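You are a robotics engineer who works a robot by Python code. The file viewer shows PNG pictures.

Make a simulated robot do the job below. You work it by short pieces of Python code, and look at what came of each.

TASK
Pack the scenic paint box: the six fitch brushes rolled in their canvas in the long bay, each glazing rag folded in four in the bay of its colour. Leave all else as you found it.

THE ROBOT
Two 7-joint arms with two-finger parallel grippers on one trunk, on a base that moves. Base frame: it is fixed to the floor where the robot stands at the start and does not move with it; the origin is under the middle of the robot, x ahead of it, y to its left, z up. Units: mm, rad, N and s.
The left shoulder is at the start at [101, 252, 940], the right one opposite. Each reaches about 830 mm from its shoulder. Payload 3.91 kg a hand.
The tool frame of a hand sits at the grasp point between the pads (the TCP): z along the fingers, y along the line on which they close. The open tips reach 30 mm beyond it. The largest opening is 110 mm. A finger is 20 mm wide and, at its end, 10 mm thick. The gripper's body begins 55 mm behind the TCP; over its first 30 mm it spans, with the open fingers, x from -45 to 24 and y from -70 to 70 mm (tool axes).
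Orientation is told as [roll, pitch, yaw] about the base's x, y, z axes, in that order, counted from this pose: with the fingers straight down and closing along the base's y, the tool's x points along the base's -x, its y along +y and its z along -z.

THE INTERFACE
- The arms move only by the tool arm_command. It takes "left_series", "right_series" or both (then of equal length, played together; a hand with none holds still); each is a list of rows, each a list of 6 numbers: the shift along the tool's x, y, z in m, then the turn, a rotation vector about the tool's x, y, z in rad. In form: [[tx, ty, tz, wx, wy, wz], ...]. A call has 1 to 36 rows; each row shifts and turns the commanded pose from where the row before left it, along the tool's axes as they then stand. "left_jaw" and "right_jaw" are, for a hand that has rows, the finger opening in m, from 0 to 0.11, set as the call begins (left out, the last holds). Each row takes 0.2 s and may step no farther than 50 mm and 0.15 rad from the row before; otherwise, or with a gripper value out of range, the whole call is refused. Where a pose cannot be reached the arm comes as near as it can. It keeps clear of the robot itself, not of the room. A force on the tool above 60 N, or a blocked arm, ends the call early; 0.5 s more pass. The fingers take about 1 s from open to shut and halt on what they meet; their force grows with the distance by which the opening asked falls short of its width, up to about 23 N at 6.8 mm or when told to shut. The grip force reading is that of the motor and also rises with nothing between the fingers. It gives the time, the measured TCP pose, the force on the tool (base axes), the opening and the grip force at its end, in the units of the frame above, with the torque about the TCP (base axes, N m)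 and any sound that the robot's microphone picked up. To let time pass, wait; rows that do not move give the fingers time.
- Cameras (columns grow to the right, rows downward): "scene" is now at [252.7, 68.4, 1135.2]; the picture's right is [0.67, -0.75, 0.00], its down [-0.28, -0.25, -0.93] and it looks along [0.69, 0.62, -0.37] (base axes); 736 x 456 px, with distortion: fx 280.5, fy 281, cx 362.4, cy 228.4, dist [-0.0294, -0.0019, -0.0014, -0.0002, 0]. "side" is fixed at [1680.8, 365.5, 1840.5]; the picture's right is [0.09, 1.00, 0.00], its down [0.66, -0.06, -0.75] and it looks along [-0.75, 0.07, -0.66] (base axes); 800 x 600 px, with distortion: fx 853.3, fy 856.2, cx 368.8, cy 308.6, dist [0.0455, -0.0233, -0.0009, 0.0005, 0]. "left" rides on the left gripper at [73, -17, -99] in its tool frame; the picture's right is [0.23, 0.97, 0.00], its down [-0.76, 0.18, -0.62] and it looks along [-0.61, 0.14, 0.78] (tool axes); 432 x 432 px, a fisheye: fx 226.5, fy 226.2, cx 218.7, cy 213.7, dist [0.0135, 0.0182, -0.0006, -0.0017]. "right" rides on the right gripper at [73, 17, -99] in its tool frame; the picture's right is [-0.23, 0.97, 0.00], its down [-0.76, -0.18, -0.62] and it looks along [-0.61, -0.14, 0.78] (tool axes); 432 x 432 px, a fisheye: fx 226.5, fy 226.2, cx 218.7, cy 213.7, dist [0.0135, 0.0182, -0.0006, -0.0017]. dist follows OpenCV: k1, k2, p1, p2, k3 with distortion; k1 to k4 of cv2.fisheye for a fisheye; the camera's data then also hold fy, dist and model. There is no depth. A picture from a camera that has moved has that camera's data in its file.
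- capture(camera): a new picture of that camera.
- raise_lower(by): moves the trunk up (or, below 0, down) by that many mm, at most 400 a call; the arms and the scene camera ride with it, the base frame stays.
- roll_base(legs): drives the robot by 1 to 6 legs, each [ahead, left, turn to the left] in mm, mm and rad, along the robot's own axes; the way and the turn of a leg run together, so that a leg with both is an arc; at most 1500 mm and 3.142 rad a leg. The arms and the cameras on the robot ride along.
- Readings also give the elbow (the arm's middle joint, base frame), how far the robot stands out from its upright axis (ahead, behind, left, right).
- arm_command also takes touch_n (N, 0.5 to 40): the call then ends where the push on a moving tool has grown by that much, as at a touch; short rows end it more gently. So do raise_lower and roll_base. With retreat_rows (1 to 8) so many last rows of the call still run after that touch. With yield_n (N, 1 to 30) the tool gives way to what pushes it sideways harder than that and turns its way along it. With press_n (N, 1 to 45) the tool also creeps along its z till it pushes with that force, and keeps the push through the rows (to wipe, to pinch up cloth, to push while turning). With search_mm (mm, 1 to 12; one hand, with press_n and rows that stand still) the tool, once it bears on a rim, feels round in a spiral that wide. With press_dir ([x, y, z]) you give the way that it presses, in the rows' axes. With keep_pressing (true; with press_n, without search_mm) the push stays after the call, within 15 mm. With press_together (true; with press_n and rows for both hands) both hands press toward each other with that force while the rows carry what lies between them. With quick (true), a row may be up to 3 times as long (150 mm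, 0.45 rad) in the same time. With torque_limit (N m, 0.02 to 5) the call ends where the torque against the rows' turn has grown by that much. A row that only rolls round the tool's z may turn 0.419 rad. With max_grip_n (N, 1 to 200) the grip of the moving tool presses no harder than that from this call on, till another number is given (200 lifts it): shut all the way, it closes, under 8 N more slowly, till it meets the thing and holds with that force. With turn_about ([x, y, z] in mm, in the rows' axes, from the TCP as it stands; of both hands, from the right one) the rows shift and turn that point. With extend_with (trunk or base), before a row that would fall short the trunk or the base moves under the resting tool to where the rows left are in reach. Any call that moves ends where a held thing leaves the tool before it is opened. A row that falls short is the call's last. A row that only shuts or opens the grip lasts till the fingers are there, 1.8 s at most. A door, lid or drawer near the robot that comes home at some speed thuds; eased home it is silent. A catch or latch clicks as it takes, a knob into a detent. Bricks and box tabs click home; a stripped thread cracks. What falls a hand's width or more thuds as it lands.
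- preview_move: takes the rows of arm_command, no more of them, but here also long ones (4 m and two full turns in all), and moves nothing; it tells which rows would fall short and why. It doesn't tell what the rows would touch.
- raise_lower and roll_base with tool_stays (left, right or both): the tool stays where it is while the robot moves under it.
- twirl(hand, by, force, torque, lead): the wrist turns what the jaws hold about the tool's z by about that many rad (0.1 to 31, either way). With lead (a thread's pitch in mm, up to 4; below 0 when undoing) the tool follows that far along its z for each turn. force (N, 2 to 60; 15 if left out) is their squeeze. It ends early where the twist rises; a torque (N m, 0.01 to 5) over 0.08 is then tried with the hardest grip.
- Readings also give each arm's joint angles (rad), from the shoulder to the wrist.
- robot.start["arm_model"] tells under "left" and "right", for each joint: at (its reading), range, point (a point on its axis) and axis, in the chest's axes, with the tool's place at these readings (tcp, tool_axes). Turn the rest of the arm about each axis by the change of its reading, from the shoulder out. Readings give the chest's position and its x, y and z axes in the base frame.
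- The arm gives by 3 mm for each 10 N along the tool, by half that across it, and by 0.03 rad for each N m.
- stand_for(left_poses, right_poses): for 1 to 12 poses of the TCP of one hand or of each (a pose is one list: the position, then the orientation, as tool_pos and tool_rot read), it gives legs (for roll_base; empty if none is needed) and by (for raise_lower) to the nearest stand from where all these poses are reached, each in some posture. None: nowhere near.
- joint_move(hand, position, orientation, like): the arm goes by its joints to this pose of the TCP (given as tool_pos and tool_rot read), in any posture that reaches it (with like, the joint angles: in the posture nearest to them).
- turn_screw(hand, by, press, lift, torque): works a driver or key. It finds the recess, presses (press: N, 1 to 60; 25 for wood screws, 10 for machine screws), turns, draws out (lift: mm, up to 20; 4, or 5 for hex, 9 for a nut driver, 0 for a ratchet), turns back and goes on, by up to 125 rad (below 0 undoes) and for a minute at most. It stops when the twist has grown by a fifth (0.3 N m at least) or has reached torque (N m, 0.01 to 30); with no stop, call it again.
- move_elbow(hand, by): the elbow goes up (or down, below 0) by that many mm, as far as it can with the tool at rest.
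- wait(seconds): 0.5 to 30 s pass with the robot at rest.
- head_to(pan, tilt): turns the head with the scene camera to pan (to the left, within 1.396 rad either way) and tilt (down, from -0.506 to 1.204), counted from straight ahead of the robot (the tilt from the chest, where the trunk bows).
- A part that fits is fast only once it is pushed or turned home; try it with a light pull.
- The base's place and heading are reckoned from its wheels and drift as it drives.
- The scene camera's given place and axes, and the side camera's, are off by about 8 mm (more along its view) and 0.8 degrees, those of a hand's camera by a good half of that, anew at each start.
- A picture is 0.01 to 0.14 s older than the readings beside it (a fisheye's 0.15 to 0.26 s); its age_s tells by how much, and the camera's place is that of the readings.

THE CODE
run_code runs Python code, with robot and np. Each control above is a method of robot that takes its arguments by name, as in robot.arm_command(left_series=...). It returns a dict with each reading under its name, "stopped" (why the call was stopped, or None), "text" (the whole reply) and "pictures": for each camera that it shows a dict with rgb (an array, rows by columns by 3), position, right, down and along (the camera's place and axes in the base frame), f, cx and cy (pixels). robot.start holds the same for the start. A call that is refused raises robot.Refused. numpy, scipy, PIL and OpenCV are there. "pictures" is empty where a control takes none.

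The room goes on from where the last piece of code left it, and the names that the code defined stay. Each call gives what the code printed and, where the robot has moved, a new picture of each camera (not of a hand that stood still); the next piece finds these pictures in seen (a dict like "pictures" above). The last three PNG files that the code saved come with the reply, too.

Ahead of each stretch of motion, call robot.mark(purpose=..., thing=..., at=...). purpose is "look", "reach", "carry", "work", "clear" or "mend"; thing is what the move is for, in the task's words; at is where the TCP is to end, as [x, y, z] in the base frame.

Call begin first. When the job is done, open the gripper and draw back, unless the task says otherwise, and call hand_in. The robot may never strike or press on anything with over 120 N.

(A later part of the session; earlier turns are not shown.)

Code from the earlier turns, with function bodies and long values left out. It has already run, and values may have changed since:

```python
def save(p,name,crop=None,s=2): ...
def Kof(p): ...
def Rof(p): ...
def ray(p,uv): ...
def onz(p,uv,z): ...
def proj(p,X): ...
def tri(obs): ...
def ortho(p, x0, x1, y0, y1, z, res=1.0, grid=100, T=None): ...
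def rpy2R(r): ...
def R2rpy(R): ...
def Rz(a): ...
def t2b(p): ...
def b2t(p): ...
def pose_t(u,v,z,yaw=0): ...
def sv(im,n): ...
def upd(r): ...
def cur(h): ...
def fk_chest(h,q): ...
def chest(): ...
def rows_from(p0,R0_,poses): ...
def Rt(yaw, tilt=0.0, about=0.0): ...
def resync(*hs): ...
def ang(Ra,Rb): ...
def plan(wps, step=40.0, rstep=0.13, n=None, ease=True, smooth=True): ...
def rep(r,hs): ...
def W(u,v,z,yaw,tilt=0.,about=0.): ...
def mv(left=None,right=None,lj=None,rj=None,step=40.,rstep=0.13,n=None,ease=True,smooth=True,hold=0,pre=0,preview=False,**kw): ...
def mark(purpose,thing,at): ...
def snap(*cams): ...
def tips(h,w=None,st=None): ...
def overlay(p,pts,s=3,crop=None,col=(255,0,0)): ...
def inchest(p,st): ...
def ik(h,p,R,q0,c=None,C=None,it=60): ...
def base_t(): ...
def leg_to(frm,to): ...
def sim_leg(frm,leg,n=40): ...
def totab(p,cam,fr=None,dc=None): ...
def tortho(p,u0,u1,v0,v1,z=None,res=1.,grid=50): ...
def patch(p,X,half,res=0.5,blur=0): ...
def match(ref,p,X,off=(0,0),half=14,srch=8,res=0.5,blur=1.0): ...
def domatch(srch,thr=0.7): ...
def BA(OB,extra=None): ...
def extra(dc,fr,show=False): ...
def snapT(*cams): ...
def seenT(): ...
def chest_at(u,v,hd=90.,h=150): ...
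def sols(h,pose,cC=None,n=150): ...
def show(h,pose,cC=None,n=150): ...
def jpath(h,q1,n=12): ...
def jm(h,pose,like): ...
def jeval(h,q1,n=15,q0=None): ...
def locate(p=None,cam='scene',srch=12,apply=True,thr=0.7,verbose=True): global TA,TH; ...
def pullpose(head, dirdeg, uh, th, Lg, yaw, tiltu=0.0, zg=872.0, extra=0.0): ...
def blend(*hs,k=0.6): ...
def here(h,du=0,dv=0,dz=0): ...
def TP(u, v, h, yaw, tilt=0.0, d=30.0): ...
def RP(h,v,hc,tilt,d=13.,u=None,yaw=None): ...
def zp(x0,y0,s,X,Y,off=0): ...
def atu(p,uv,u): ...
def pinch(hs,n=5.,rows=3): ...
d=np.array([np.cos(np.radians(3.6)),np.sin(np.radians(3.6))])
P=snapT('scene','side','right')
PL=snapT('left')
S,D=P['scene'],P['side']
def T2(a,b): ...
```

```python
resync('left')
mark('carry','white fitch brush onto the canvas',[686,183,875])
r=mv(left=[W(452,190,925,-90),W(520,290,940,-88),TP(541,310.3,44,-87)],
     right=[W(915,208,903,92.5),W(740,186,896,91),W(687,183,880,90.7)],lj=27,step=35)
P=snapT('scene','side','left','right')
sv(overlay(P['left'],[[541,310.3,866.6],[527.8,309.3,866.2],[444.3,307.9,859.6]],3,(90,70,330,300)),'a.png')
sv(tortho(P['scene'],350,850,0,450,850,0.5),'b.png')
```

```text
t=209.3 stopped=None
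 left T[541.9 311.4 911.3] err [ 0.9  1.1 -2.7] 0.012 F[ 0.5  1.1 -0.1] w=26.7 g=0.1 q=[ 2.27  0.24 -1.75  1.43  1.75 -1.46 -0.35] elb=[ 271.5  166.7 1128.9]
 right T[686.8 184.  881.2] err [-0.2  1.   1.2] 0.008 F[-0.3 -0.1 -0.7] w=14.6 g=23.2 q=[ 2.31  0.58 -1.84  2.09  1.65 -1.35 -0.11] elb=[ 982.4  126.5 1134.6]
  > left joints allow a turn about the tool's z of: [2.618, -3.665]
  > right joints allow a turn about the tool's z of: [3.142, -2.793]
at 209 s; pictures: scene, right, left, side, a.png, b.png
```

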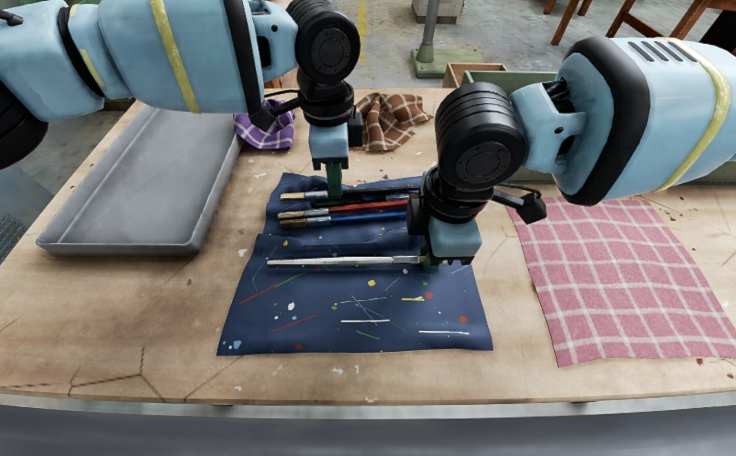

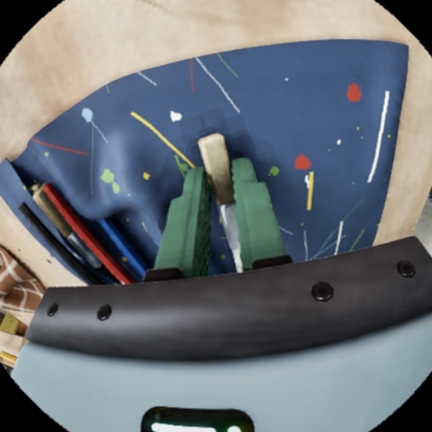

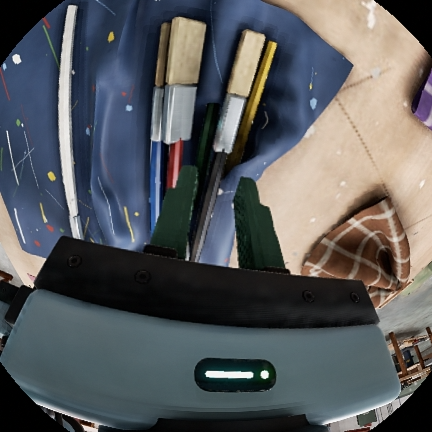

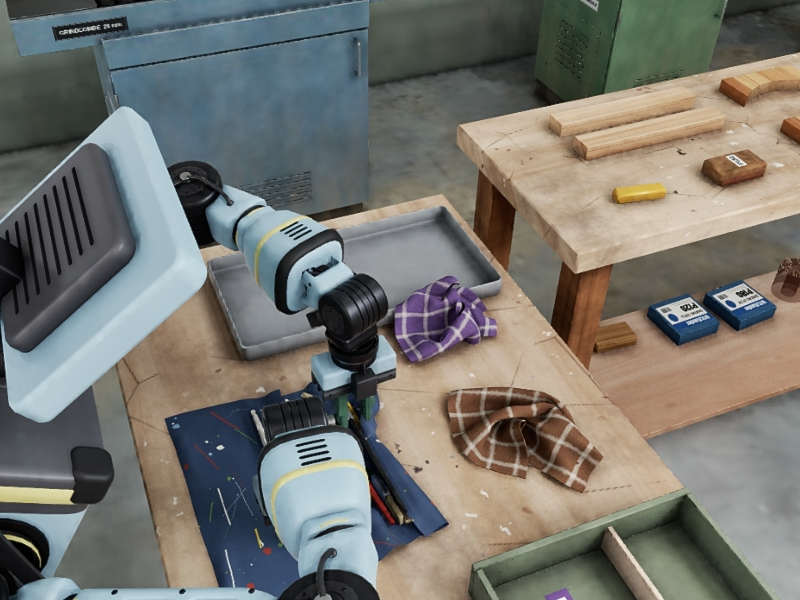

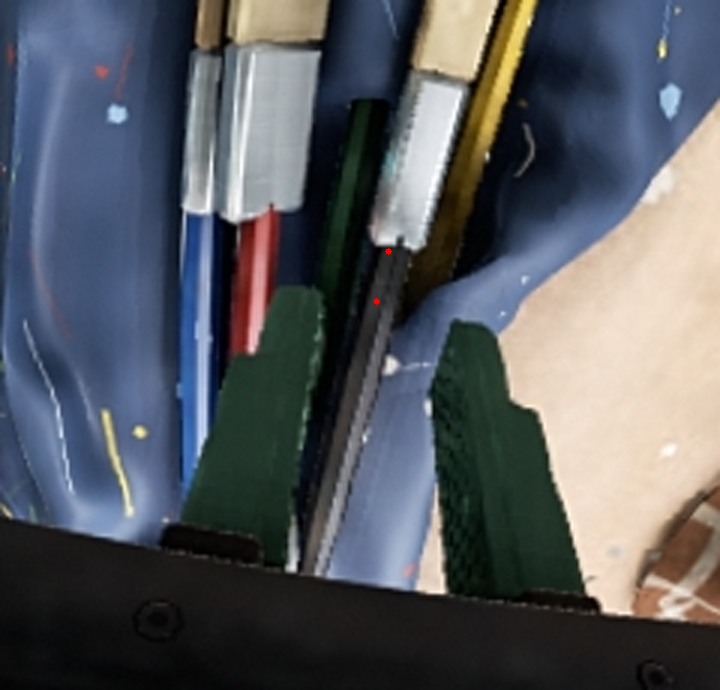

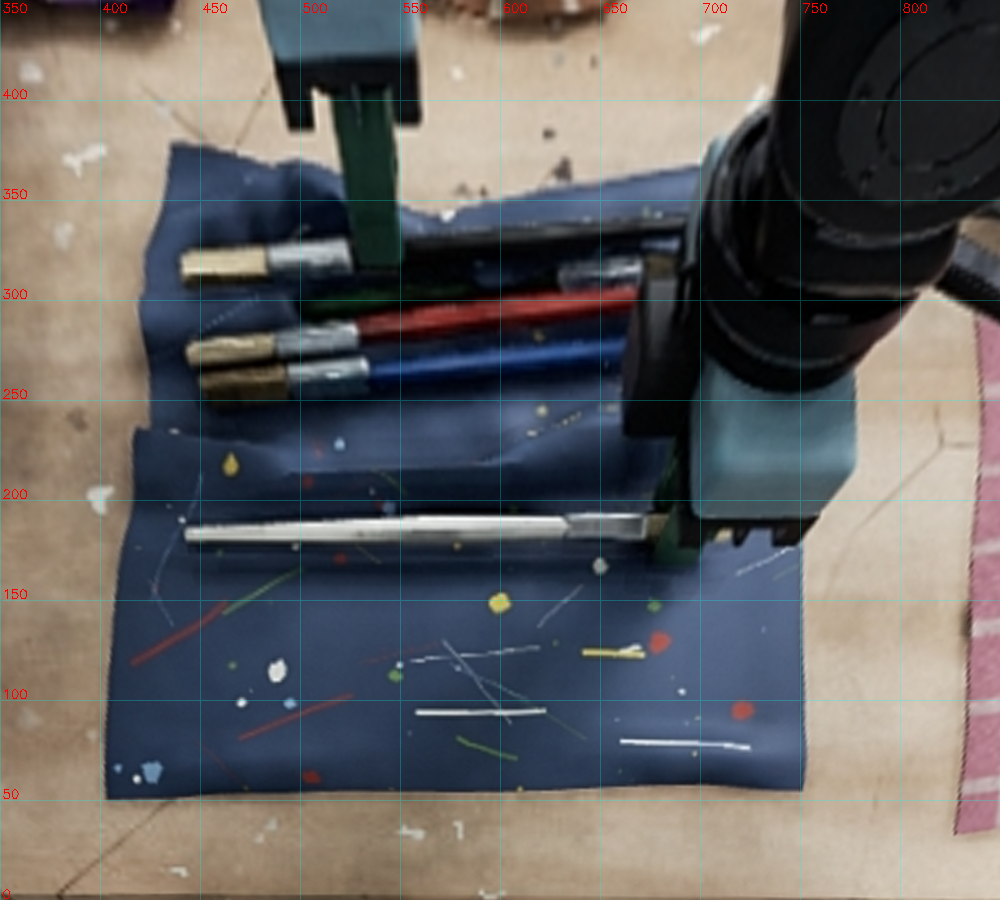

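```python
L=P['left']
for n,px,z in[('red fer R top',(320,47),860),('red fer R bot',(303,208),860),('red fer L',(225,47),868),('blk fer L',(412,72),864),('blk fer R',(470,85),864),('blk fer L bot',(372,238),866),('blk fer R bot',(424,248),866),('yellow',(478,130),850),('hem',(520,250),865),('hem',(600,190),865)]:
    print(n,onz(L,zp(90,70,3,*px),z))
print(tri([(L,zp(90,70,3,441,78)),(P['scene'],proj(S,np.array([[484,317,850.]]))[0])]))
```

```text
red fer R top [487.3 282.4 860. ]
red fer R bot [525.  287.7 860. ]
red fer L [490.7 263.9 868. ]
blk fer L [486.8 302.5 864. ]
blk fer R [485.8 315.  864. ]
blk fer L bot [525.6 304.8 866. ]
blk fer R bot [524.6 317.  866. ]
yellow [497.4 322.5 850. ]
hem [518.6 338.8 865. ]
hem [498.4 350.9 865. ]
(array([486.4, 308.9, 860.6]), [0.3, 0.3])
at 209 s; pictures: none, as the robot has not moved
```

```python
mark('reach','black fitch brush',[510,310,889])
r=mv(left=[TP(522,310,36,-87.5),TP(510,310,19,-87.5)],right=[W(687,183,877.5,90.7),W(687,183,875,90.7)],step=14)
r=mv(left=[],right=[],hold=3,lj=0,rj=27)
P=snapT('scene','side','left','right')
sv(overlay(P['left'],None,3,(90,70,330,300)),'a.png')
```

```text
t=210.7 stopped=None
 left T[510.2 310.3 886.2] err [ 0.2  0.3 -2.8] 0.010 F[-0.   0.2  0. ] w=26.7 g=0.1 q=[ 2.26  0.33 -1.79  1.51  1.73 -1.41 -0.37] elb=[ 242.2  162.  1118.5]
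 right T[686.7 183.2 875.1] err [-0.3  0.2  0.1] 0.009 F[-0.6 -0.2  0.1] w=12.5 g=23.2 q=[ 2.31  0.58 -1.84  2.09  1.64 -1.35 -0.11] elb=[ 984.7  127.5 1130.8]
  > left joints allow a turn about the tool's z of: [2.618, -3.665]
  > right joints allow a turn about the tool's z of: [3.142, -2.793]
t=211.7 stopped=None
 left T[510.4 310.4 885.8] err [ 0.4  0.4 -3.2] 0.010 F[ 0.1 -0.9  0.3] w=13.5 g=22.6 q=[ 2.26  0.33 -1.79  1.5   1.73 -1.42 -0.37] elb=[ 245.1  163.4 1120.4]
 right T[686.7 183.3 875. ] err [-0.3  0.3  0. ] 0.008 F[ 0.5 -1.1  0.7] w=27.4 g=0.0 q=[ 2.31  0.58 -1.84  2.09  1.64 -1.35 -0.11] elb=[ 984.7  127.5 1130.8]
  > left joints allow a turn about the tool's z of: [2.618, -3.665]
  > right joints allow a turn about the tool's z of: [3.142, -2.793]
at 212 s; pictures: scene, right, left, side, a.png
```

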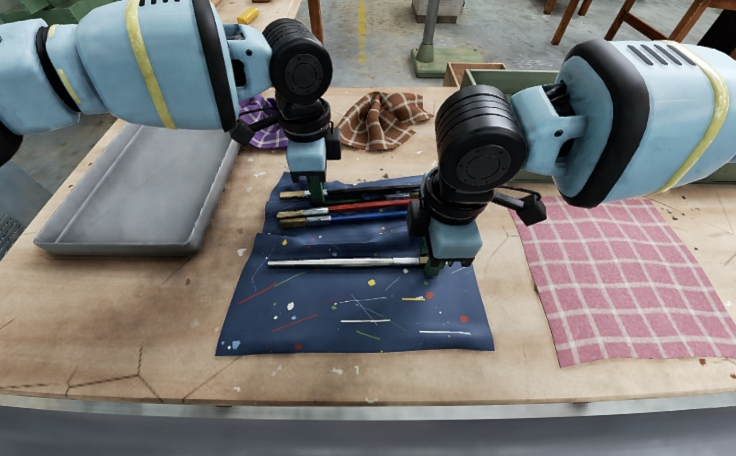

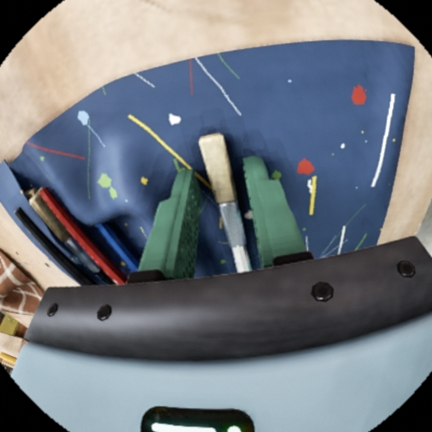

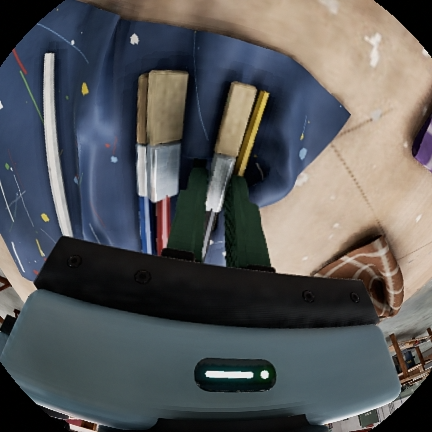

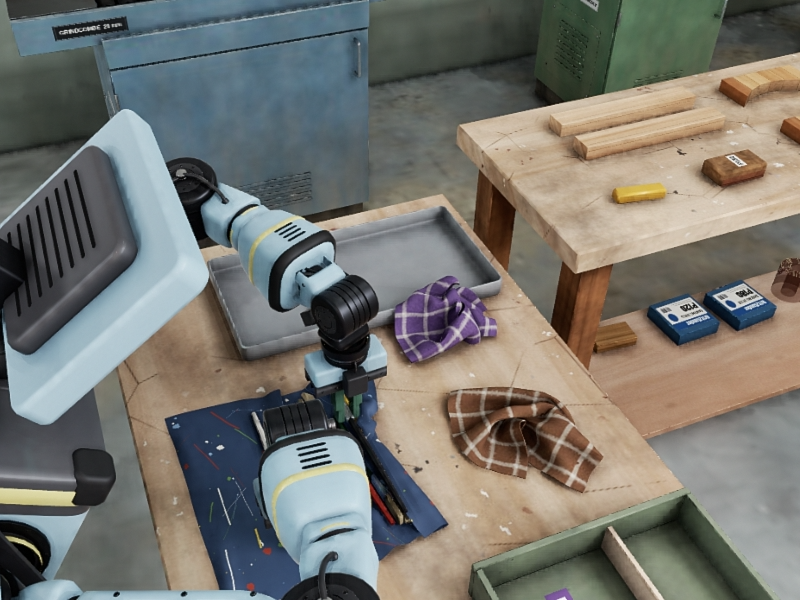

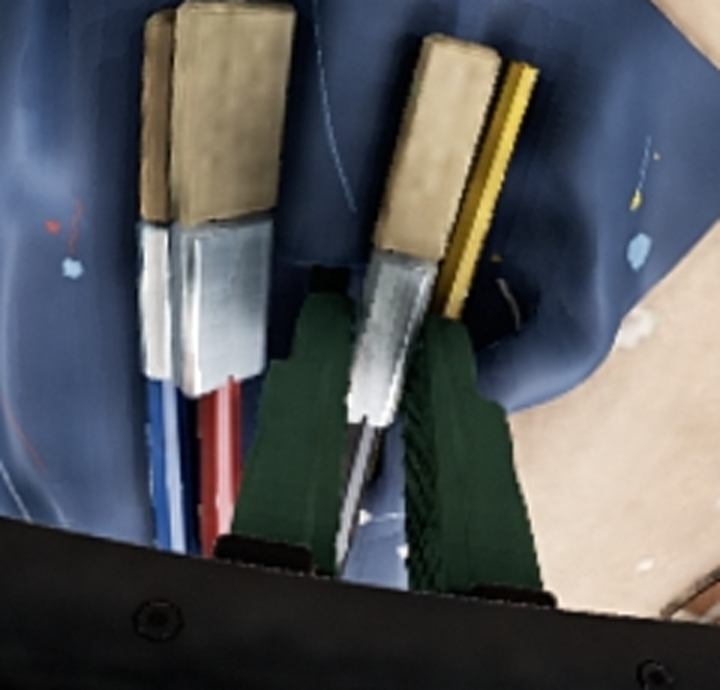

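```python
mark('carry','black fitch brush onto the canvas',[509,196,884])
r=mv(left=[W(510,310,905,-87.5),W(510,285,915,-88),W(509,215,908,-89),W(509,196.5,886.5,-89.3)],
     right=[W(687,184,925,91),W(680,215,950,93),W(668,285,945,96),TP(664,294,44,97.3)],step=35)
P=snapT('scene','side','left','right')
sv(overlay(P['right'],[[664,294.2,857.7],[714.4,300.7,856.6]],3,(90,70,330,300)),'a.png')
sv(overlay(P['left'],None,3,(90,40,330,300)),'b.png')
```

```text
t=214.0 stopped=None
 left T[508.6 196.8 884. ] err [-0.4  0.3 -2.5] 0.005 F[0.3 0.4 0.6] w=13.5 g=22.6 q=[ 2.29  0.43 -1.81  1.96  1.67 -1.36 -0.04] elb=[ 208.2  149.4 1133. ]
 right T[665.6 291.9 912.2] err [ 1.6 -2.1 -1.8] 0.005 F[-0.3 -0.2  0. ] w=27.4 g=0.0 q=[ 2.3   0.42 -1.78  1.62  1.74 -1.44 -0.53] elb=[ 933.   144.  1136.6]
  > left joints allow a turn about the tool's z of: [2.967, -3.491]
  > right joints allow a turn about the tool's z of: [3.84, -2.443]
at 214 s; pictures: scene, right, left, side, a.png, b.png
```

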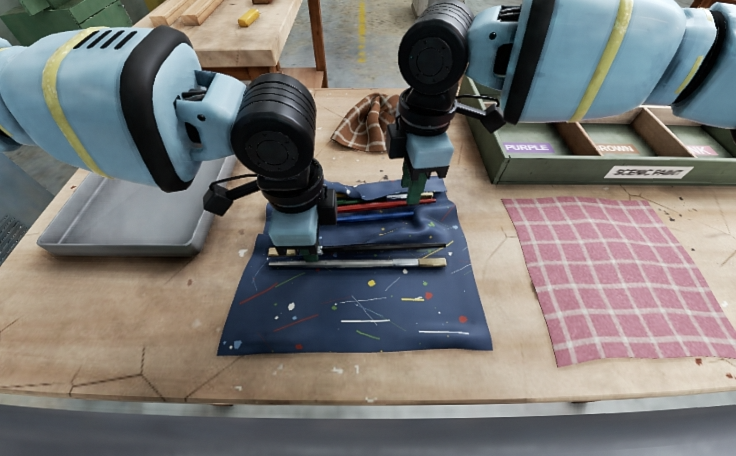

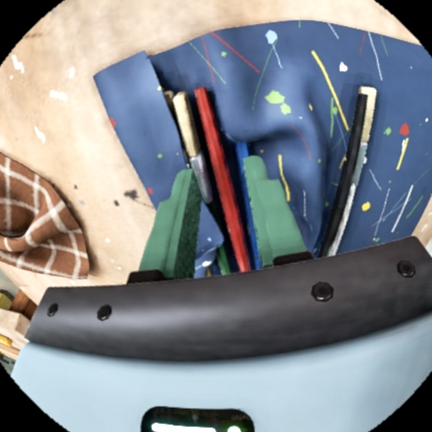

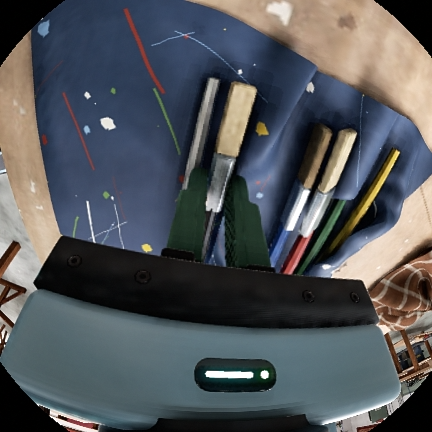

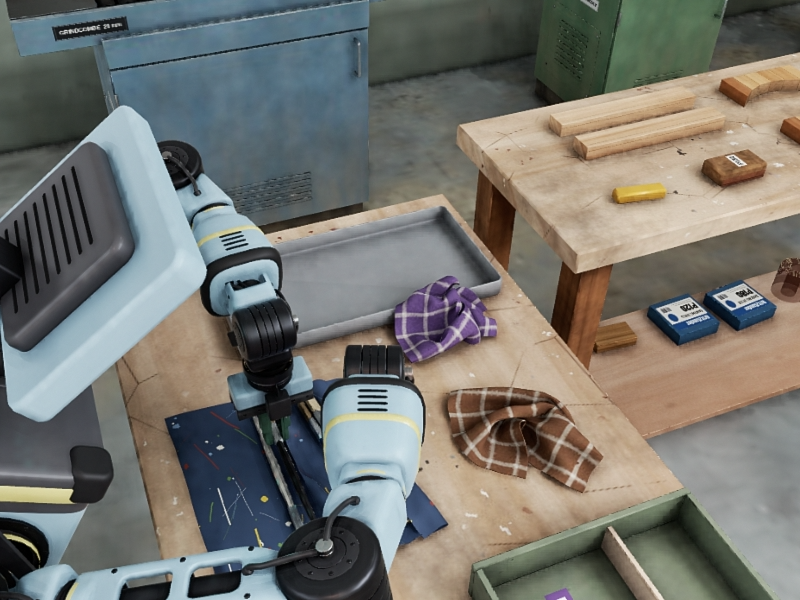

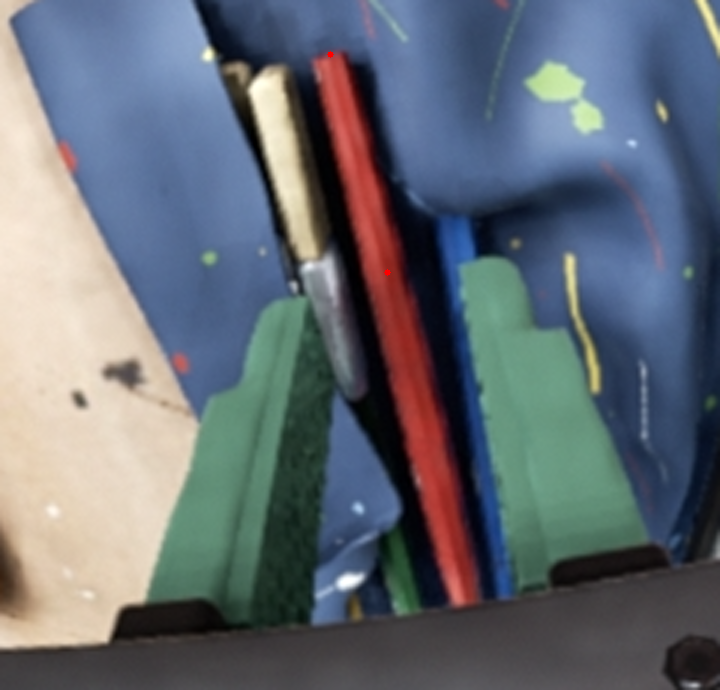

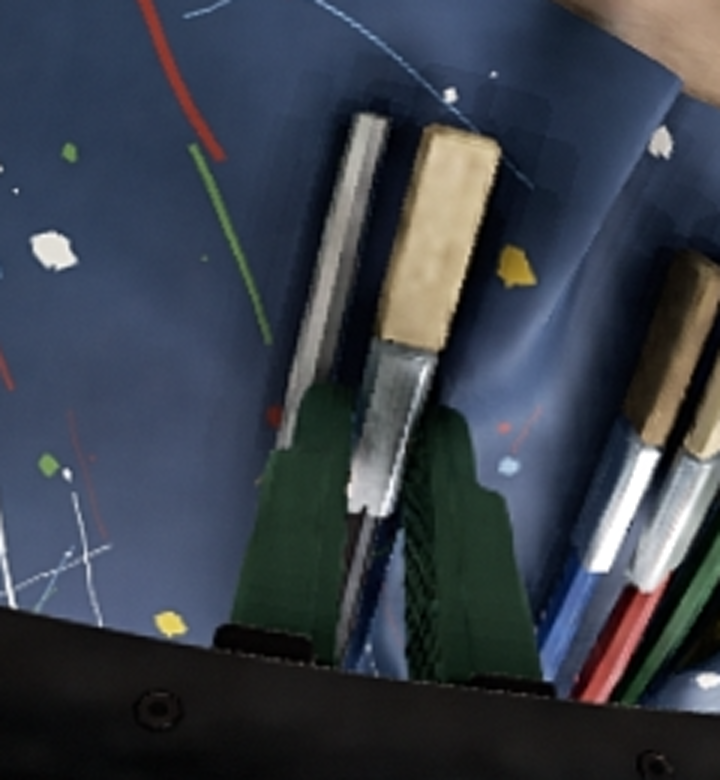

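```python
L2=P['left']
sv(np.hstack([overlay(L,None,7,(135,5,235,160)),overlay(L2,None,7,(265,110,365,265))]),'a.png')
```

```text
at 214 s; pictures: a.png
```

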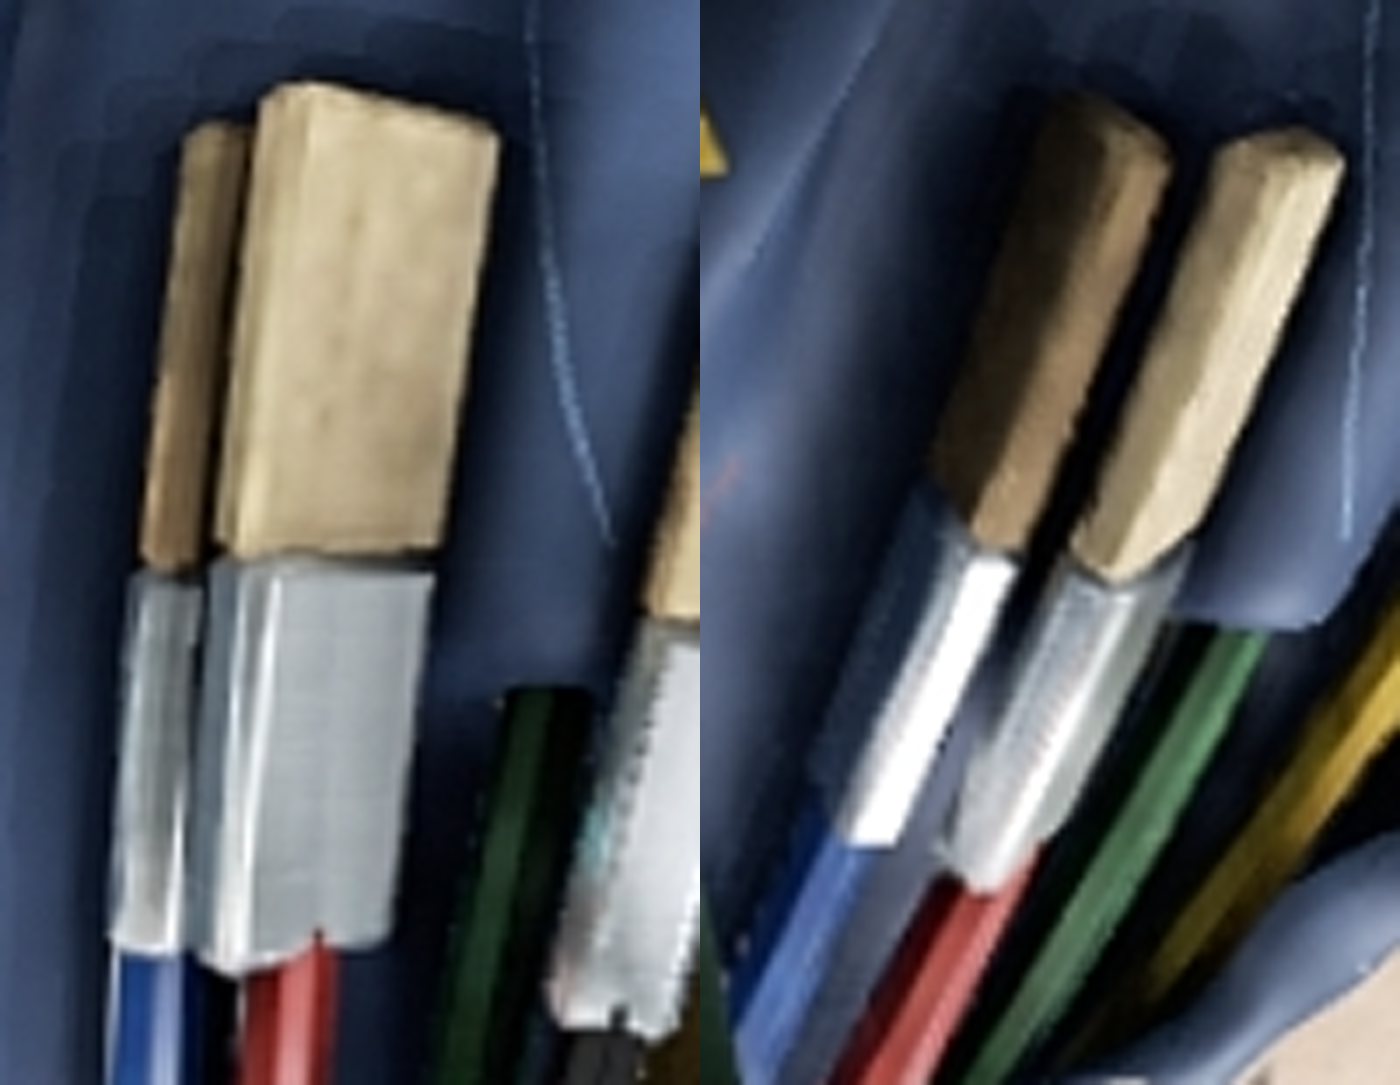

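```python
def T3(a,b): return tri([(L,zp(135,5,7,*a)),(L2,zp(265,110,7,*b,off=700))])
for n,a,b in[('red top j1',(245,560),(1118,583)),('red top j2',(232,975),(985,892)),('red low j1',(437,550),(1197,535)),('blue top j1',(165,572),(995,555)),('blue top j2',(150,952),(872,843)),('red end top',(300,85),(1305,150)),('red end low',(497,135),(1340,150)),('green entry',(545,690),(1235,628))]:
    print(n,T3(a,b))
for z in(845,850,855): print(onz(L2,zp(265,110,7,925,485,off=700),z),onz(L2,zp(265,110,7,810,790,off=700),z))
```

```text
red top j1 (array([489.5, 266.6, 865.4]), [0.5, 0.5])
red top j2 (array([530.3, 273.3, 864.7]), [0.5, 0.5])
red low j1 (array([486.9, 282. , 852.8]), [0.1, 0.1])
blue top j1 (array([493.7, 257.7, 857.4]), [0.2, 0.2])
blue top j2 (array([533.8, 263. , 855.4]), [0.4, 0.4])
red end top (array([445.9, 261.6, 866.4]), [1.7, 1.7])
red end low (array([445.3, 276.7, 850.5]), [0.8, 0.8])
green entry (array([498. , 295.9, 849.7]), [0.2, 0.2])
[493.8 253.8 845. ] [535.5 258.4 845. ]
[491.6 251.2 850. ] [531.7 255.6 850. ]
[489.4 248.5 855. ] [528.  252.7 855. ]
at 214 s; pictures: none, as the robot has not moved
```

```python
blend('left','right',k=1.0)
mark('clear','black fitch brush',[509,200,915])
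r=mv(left=[],hold=2,lj=24)
mark('reach','red and blue fitch brushes',[513,266,882])
r=mv(left=[W(509,198,912,-89.3),W(511,235,922,-86,5),TP(513,264,34,-82,10)],right=[W(700,285,916,95),TP(734,266,30,92),TP(735,264,14,92)],rj=8,step=30)
P=snapT('scene','side','left','right')
sv(overlay(P['right'],[[735,264,843],[714.4,300.7,856.6]],3,(90,70,330,300)),'a.png')
sv(overlay(P['left'],[[513,252,850],[513,286,852]],3,(90,40,330,300)),'b.png')
```

```text
t=214.9 stopped=None
 left T[508.6 196.8 884. ] err [0. 0. 0.] 0.000 F[-0.4  0.2 -0.1] w=24.6 g=0.1 q=[ 2.29  0.43 -1.8   1.96  1.67 -1.36 -0.05] elb=[ 213.1  150.9 1131.9]
  > left joints allow a turn about the tool's z of: [2.967, -3.491]
t=216.5 stopped=None
 left T[512.1 257.7 903.6] err [-0.9 -1.1  0.1] 0.007 F[-0.3  0.3 -0.2] w=24.6 g=0.1 q=[ 2.33  0.4  -1.81  1.85  1.55 -1.35  0.03] elb=[ 221.1  150.9 1149.1]
 right T[734.9 266.1 885.1] err [-0.1  2.1  1.1] 0.007 F[-0.7 -0.4  0.2] w=8.9 g=0.0 q=[ 2.29  0.64 -1.83  1.83  1.67 -1.38 -0.45] elb=[ 999.2  117.4 1127.5]
  > left joints allow a turn about the tool's z of: [2.967, -2.967]
  > right joints allow a turn about the tool's z of: [3.491, -2.443]
at 217 s; pictures: scene, right, left, side, a.png, b.png
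```

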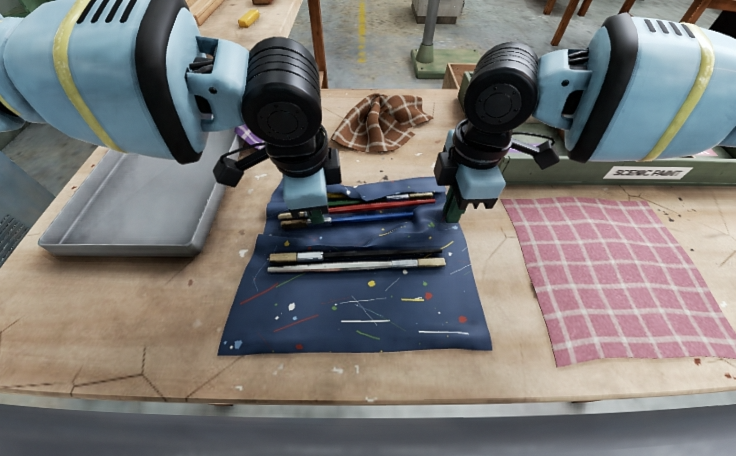

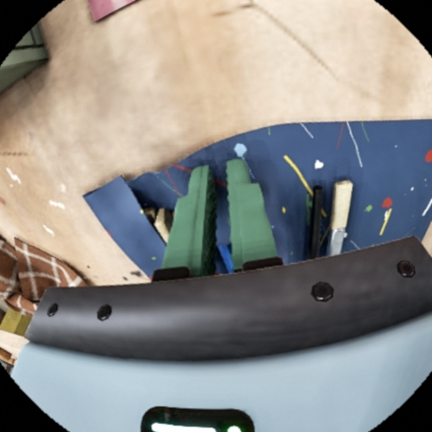

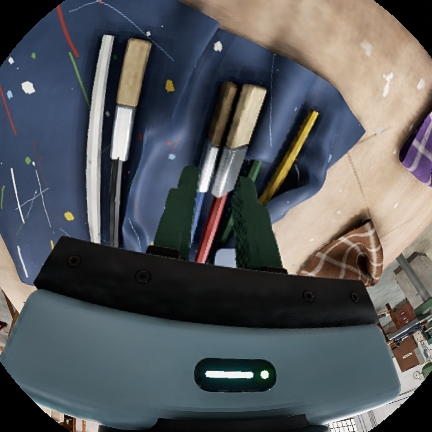

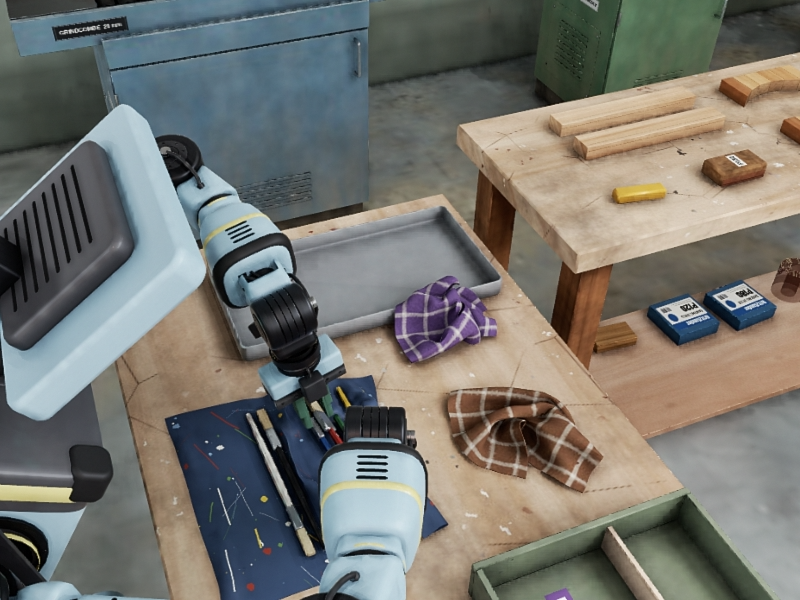

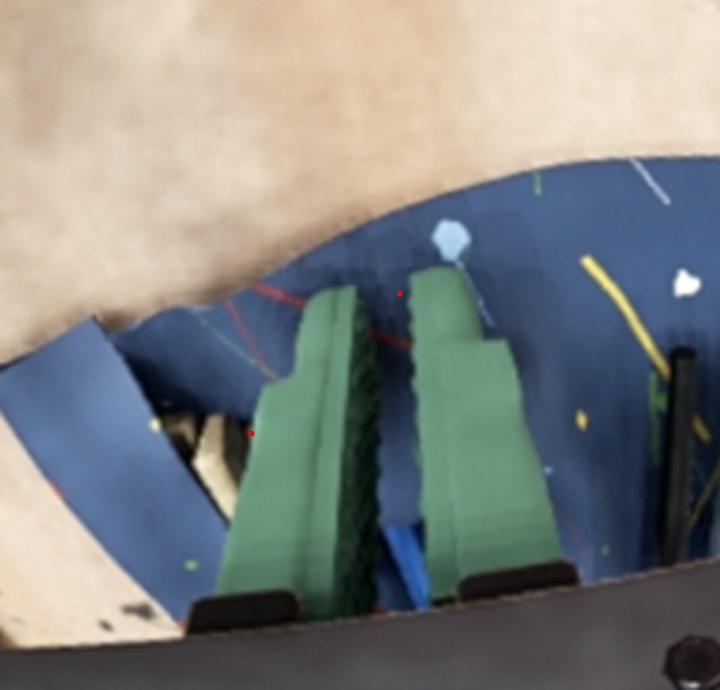

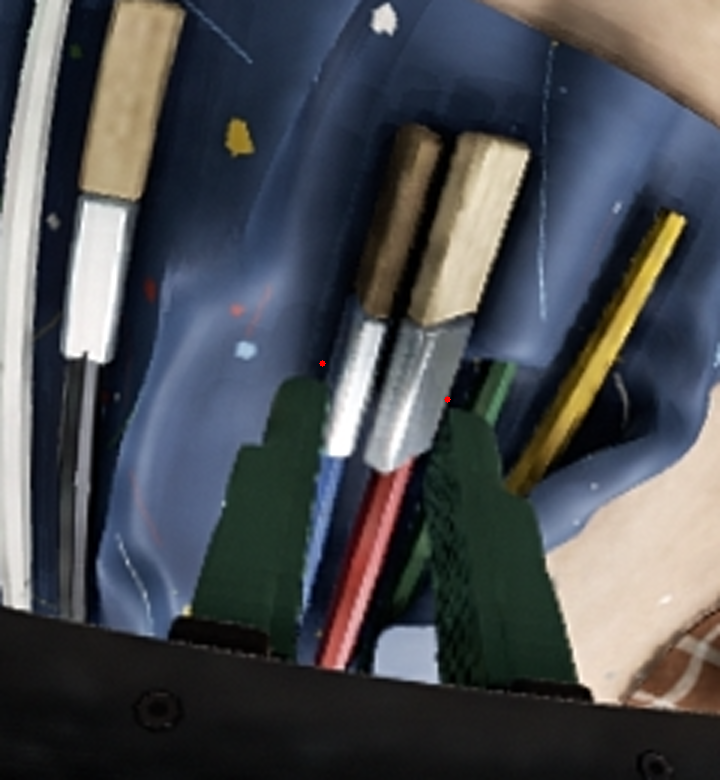

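```python
mark('reach','red and blue fitch brushes',[513,263,882])
r=mv(left=[TP(513,267,24,-82,10),TP(513,268,12.5,-82,10)],right=[TP(735,262,7,92),TP(735,262,1,92)],lj=42,step=8,pre=1)
P1=snapT('left')
r=mv(right=[],hold=2,press_n=4,keep_pressing=True)
r=mv(left=[],hold=4,lj=0,max_grip_n=14)
P=snapT('scene','side','left','right')
sv(np.hstack([overlay(P1['left'],None,3,(110,60,310,280)),overlay(P['left'],None,3,(110,60,310,280))]),'b.png')
```

```text
t=218.2 stopped=None
 left T[514.  263.9 882.3] err [1.  1.2 0.3] 0.004 F[ 0.3  0.2 -0.1] w=42.5 g=0.1 q=[ 2.3   0.39 -1.85  1.83  1.52 -1.31  0.03] elb=[ 221.8  157.5 1139.3]
 right T[732.9 264.4 872.4] err [-2.1  2.4  1.4] 0.007 F[0.2 0.7 0.5] w=8.9 g=0.0 q=[ 2.26  0.63 -1.84  1.83  1.65 -1.36 -0.44] elb=[1000.2  115.6 1121.6]
  > left joints allow a turn about the tool's z of: [2.967, -2.967]
  > right joints allow a turn about the tool's z of: [3.665, -2.443]
t=219.2 stopped=None
 right T[733.1 264.6 870.7] err [-1.9  2.6 -0.3] 0.003 F[ 0.8 -0.9  4.5] w=7.4 g=0.2 q=[ 2.26  0.63 -1.84  1.82  1.65 -1.37 -0.44] elb=[1000.3  118.  1120.2]
  > right joints allow a turn about the tool's z of: [3.665, -2.443]
  resync right
t=221.6 stopped=None
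 left T[513.1 262.9 882. ] err [ 0.1  0.1 -0. ] 0.004 F[0.3 0.5 1.1] w=9.2 g=12.9 q=[ 2.3   0.39 -1.85  1.84  1.52 -1.31  0.03] elb=[ 221.8  157.5 1139.3]
  > left joints allow a turn about the tool's z of: [2.967, -2.967]
at 222 s; pictures: scene, right, left, side, b.png
```

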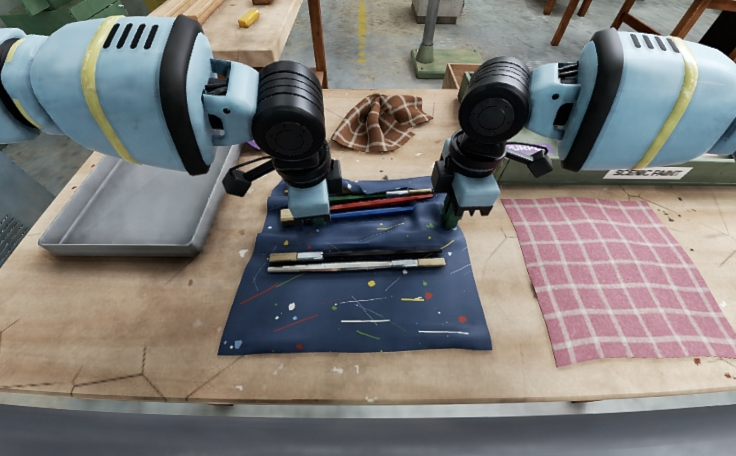

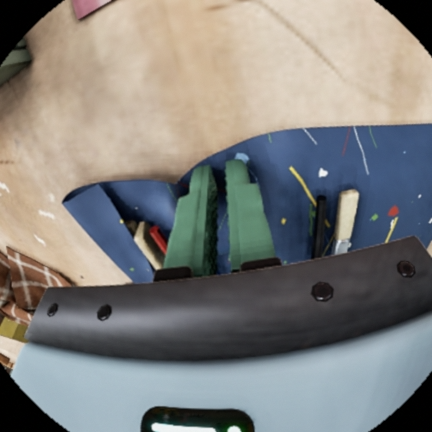

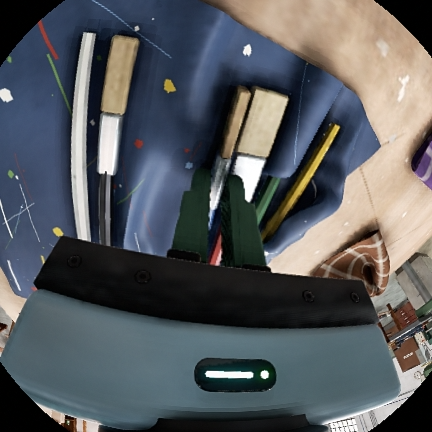

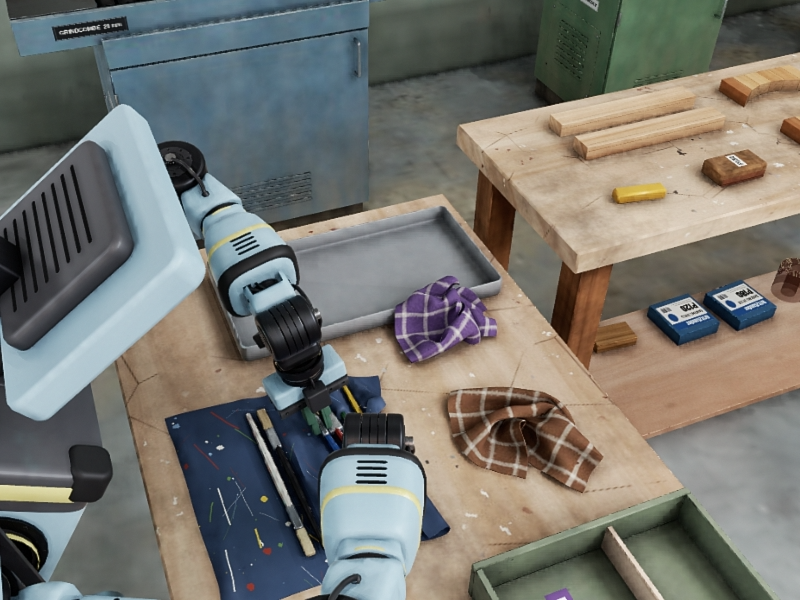

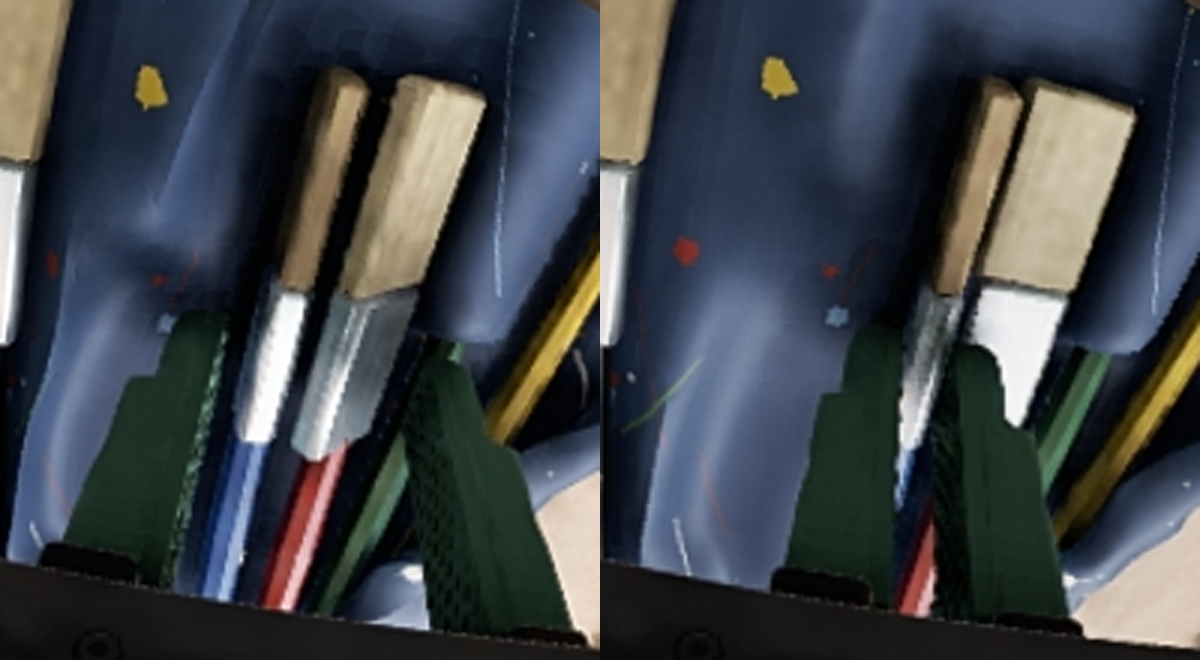

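```python
mark('mend','blue fitch brush',[450,252,912])
d=np.array([np.cos(np.radians(7)),np.sin(np.radians(7))])
r=mv(left=[here('left',-15*d[0],-15*d[1],4),here('left',-62*d[0],-62*d[1],9),here('left',-70*d[0],-70*d[1]-4,30)],step=16,max_grip_n=200,lj=0)
P=snapT('scene','side','left','right')
sv(tortho(P['scene'],350,850,0,450,850,0.5),'b.png')
```

```text
t=223.5 stopped=None
 left T[444.3 250.  911.7] err [ 0.7 -0.2 -0.3] 0.004 F[-0.1 -0.1  0.3] w=9.0 g=23.6 q=[ 2.37  0.61 -1.84  1.99  1.55 -1.35 -0.05] elb=[ 156.4  119.7 1152.1]
  > left joints allow a turn about the tool's z of: [2.967, -2.967]
at 223 s; pictures: scene, left, side, b.png
```

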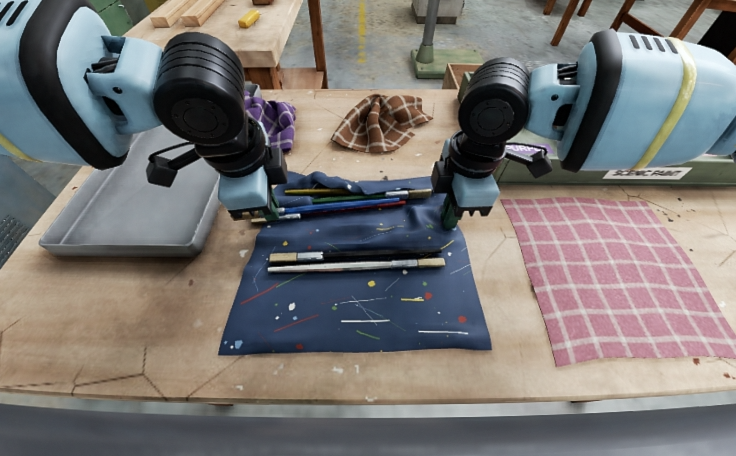

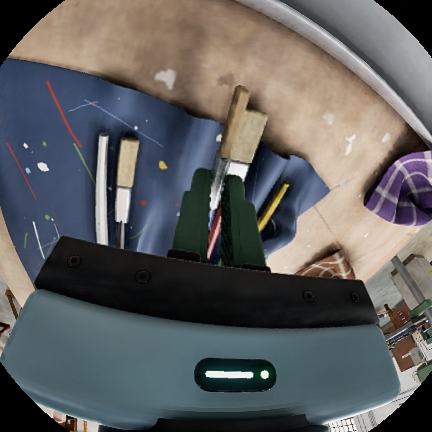

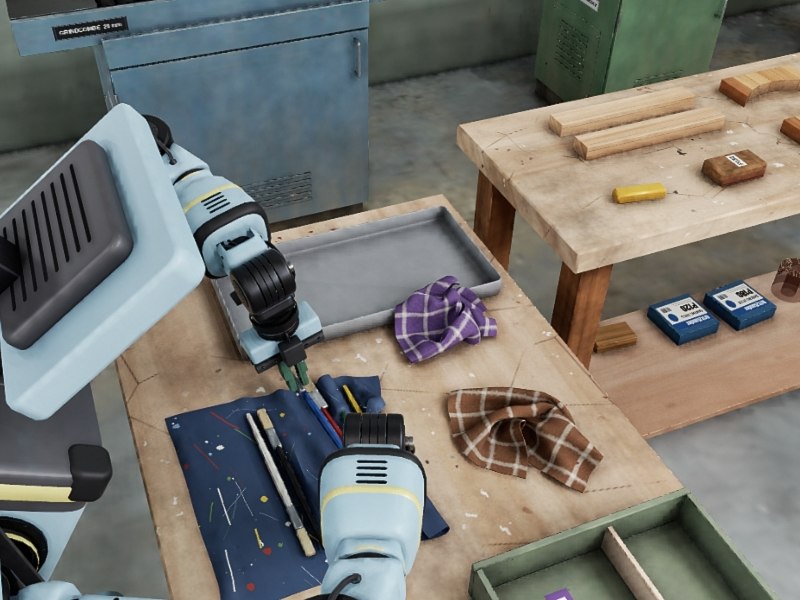

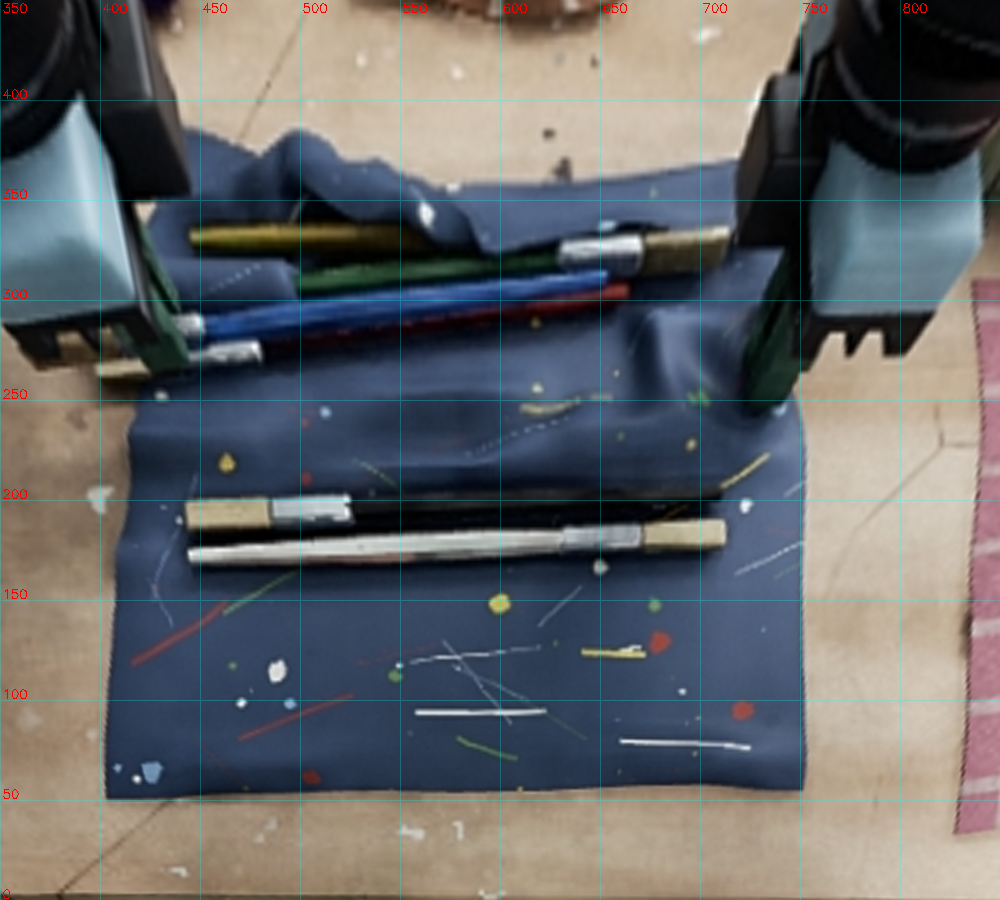

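```python
mark('carry','blue fitch brush onto the canvas',[505,166,883])
r=mv(left=[W(462,220,914,-84,5),W(500,172,903,-86.5,-3),TP(505,164,13.5,-87,-5)],right=[W(733,268,900,93),W(712,300,922,94),TP(692,315,44,95)],rj=34,step=28)
P=snapT('scene','side','left','right')
sv(overlay(P['right'],None,3,(90,50,330,300)),'a.png')
sv(overlay(P['left'],None,3,(90,40,380,300)),'b.png')
```

```text
t=225.3 stopped=None
 left T[504.6 164.2 881.8] err [-0.4 -2.4 -1.6] 0.002 F[0.2 0.3 0. ] w=9.0 g=22.9 q=[ 2.28  0.45 -1.81  2.03  1.73 -1.36  0.02] elb=[ 203.6  148.9 1133.9]
 right T[692.8 315.6 914.1] err [0.8 0.6 0.1] 0.005 F[-0.2  0.1 -0.2] w=33.8 g=0.1 q=[ 2.29  0.45 -1.78  1.56  1.73 -1.45 -0.58] elb=[ 946.1  142.4 1138.7]
  > left joints allow a turn about the tool's z of: [2.967, -3.491]
  > right joints allow a turn about the tool's z of: [3.665, -2.269]
at 225 s; pictures: scene, right, left, side, a.png, b.png
```

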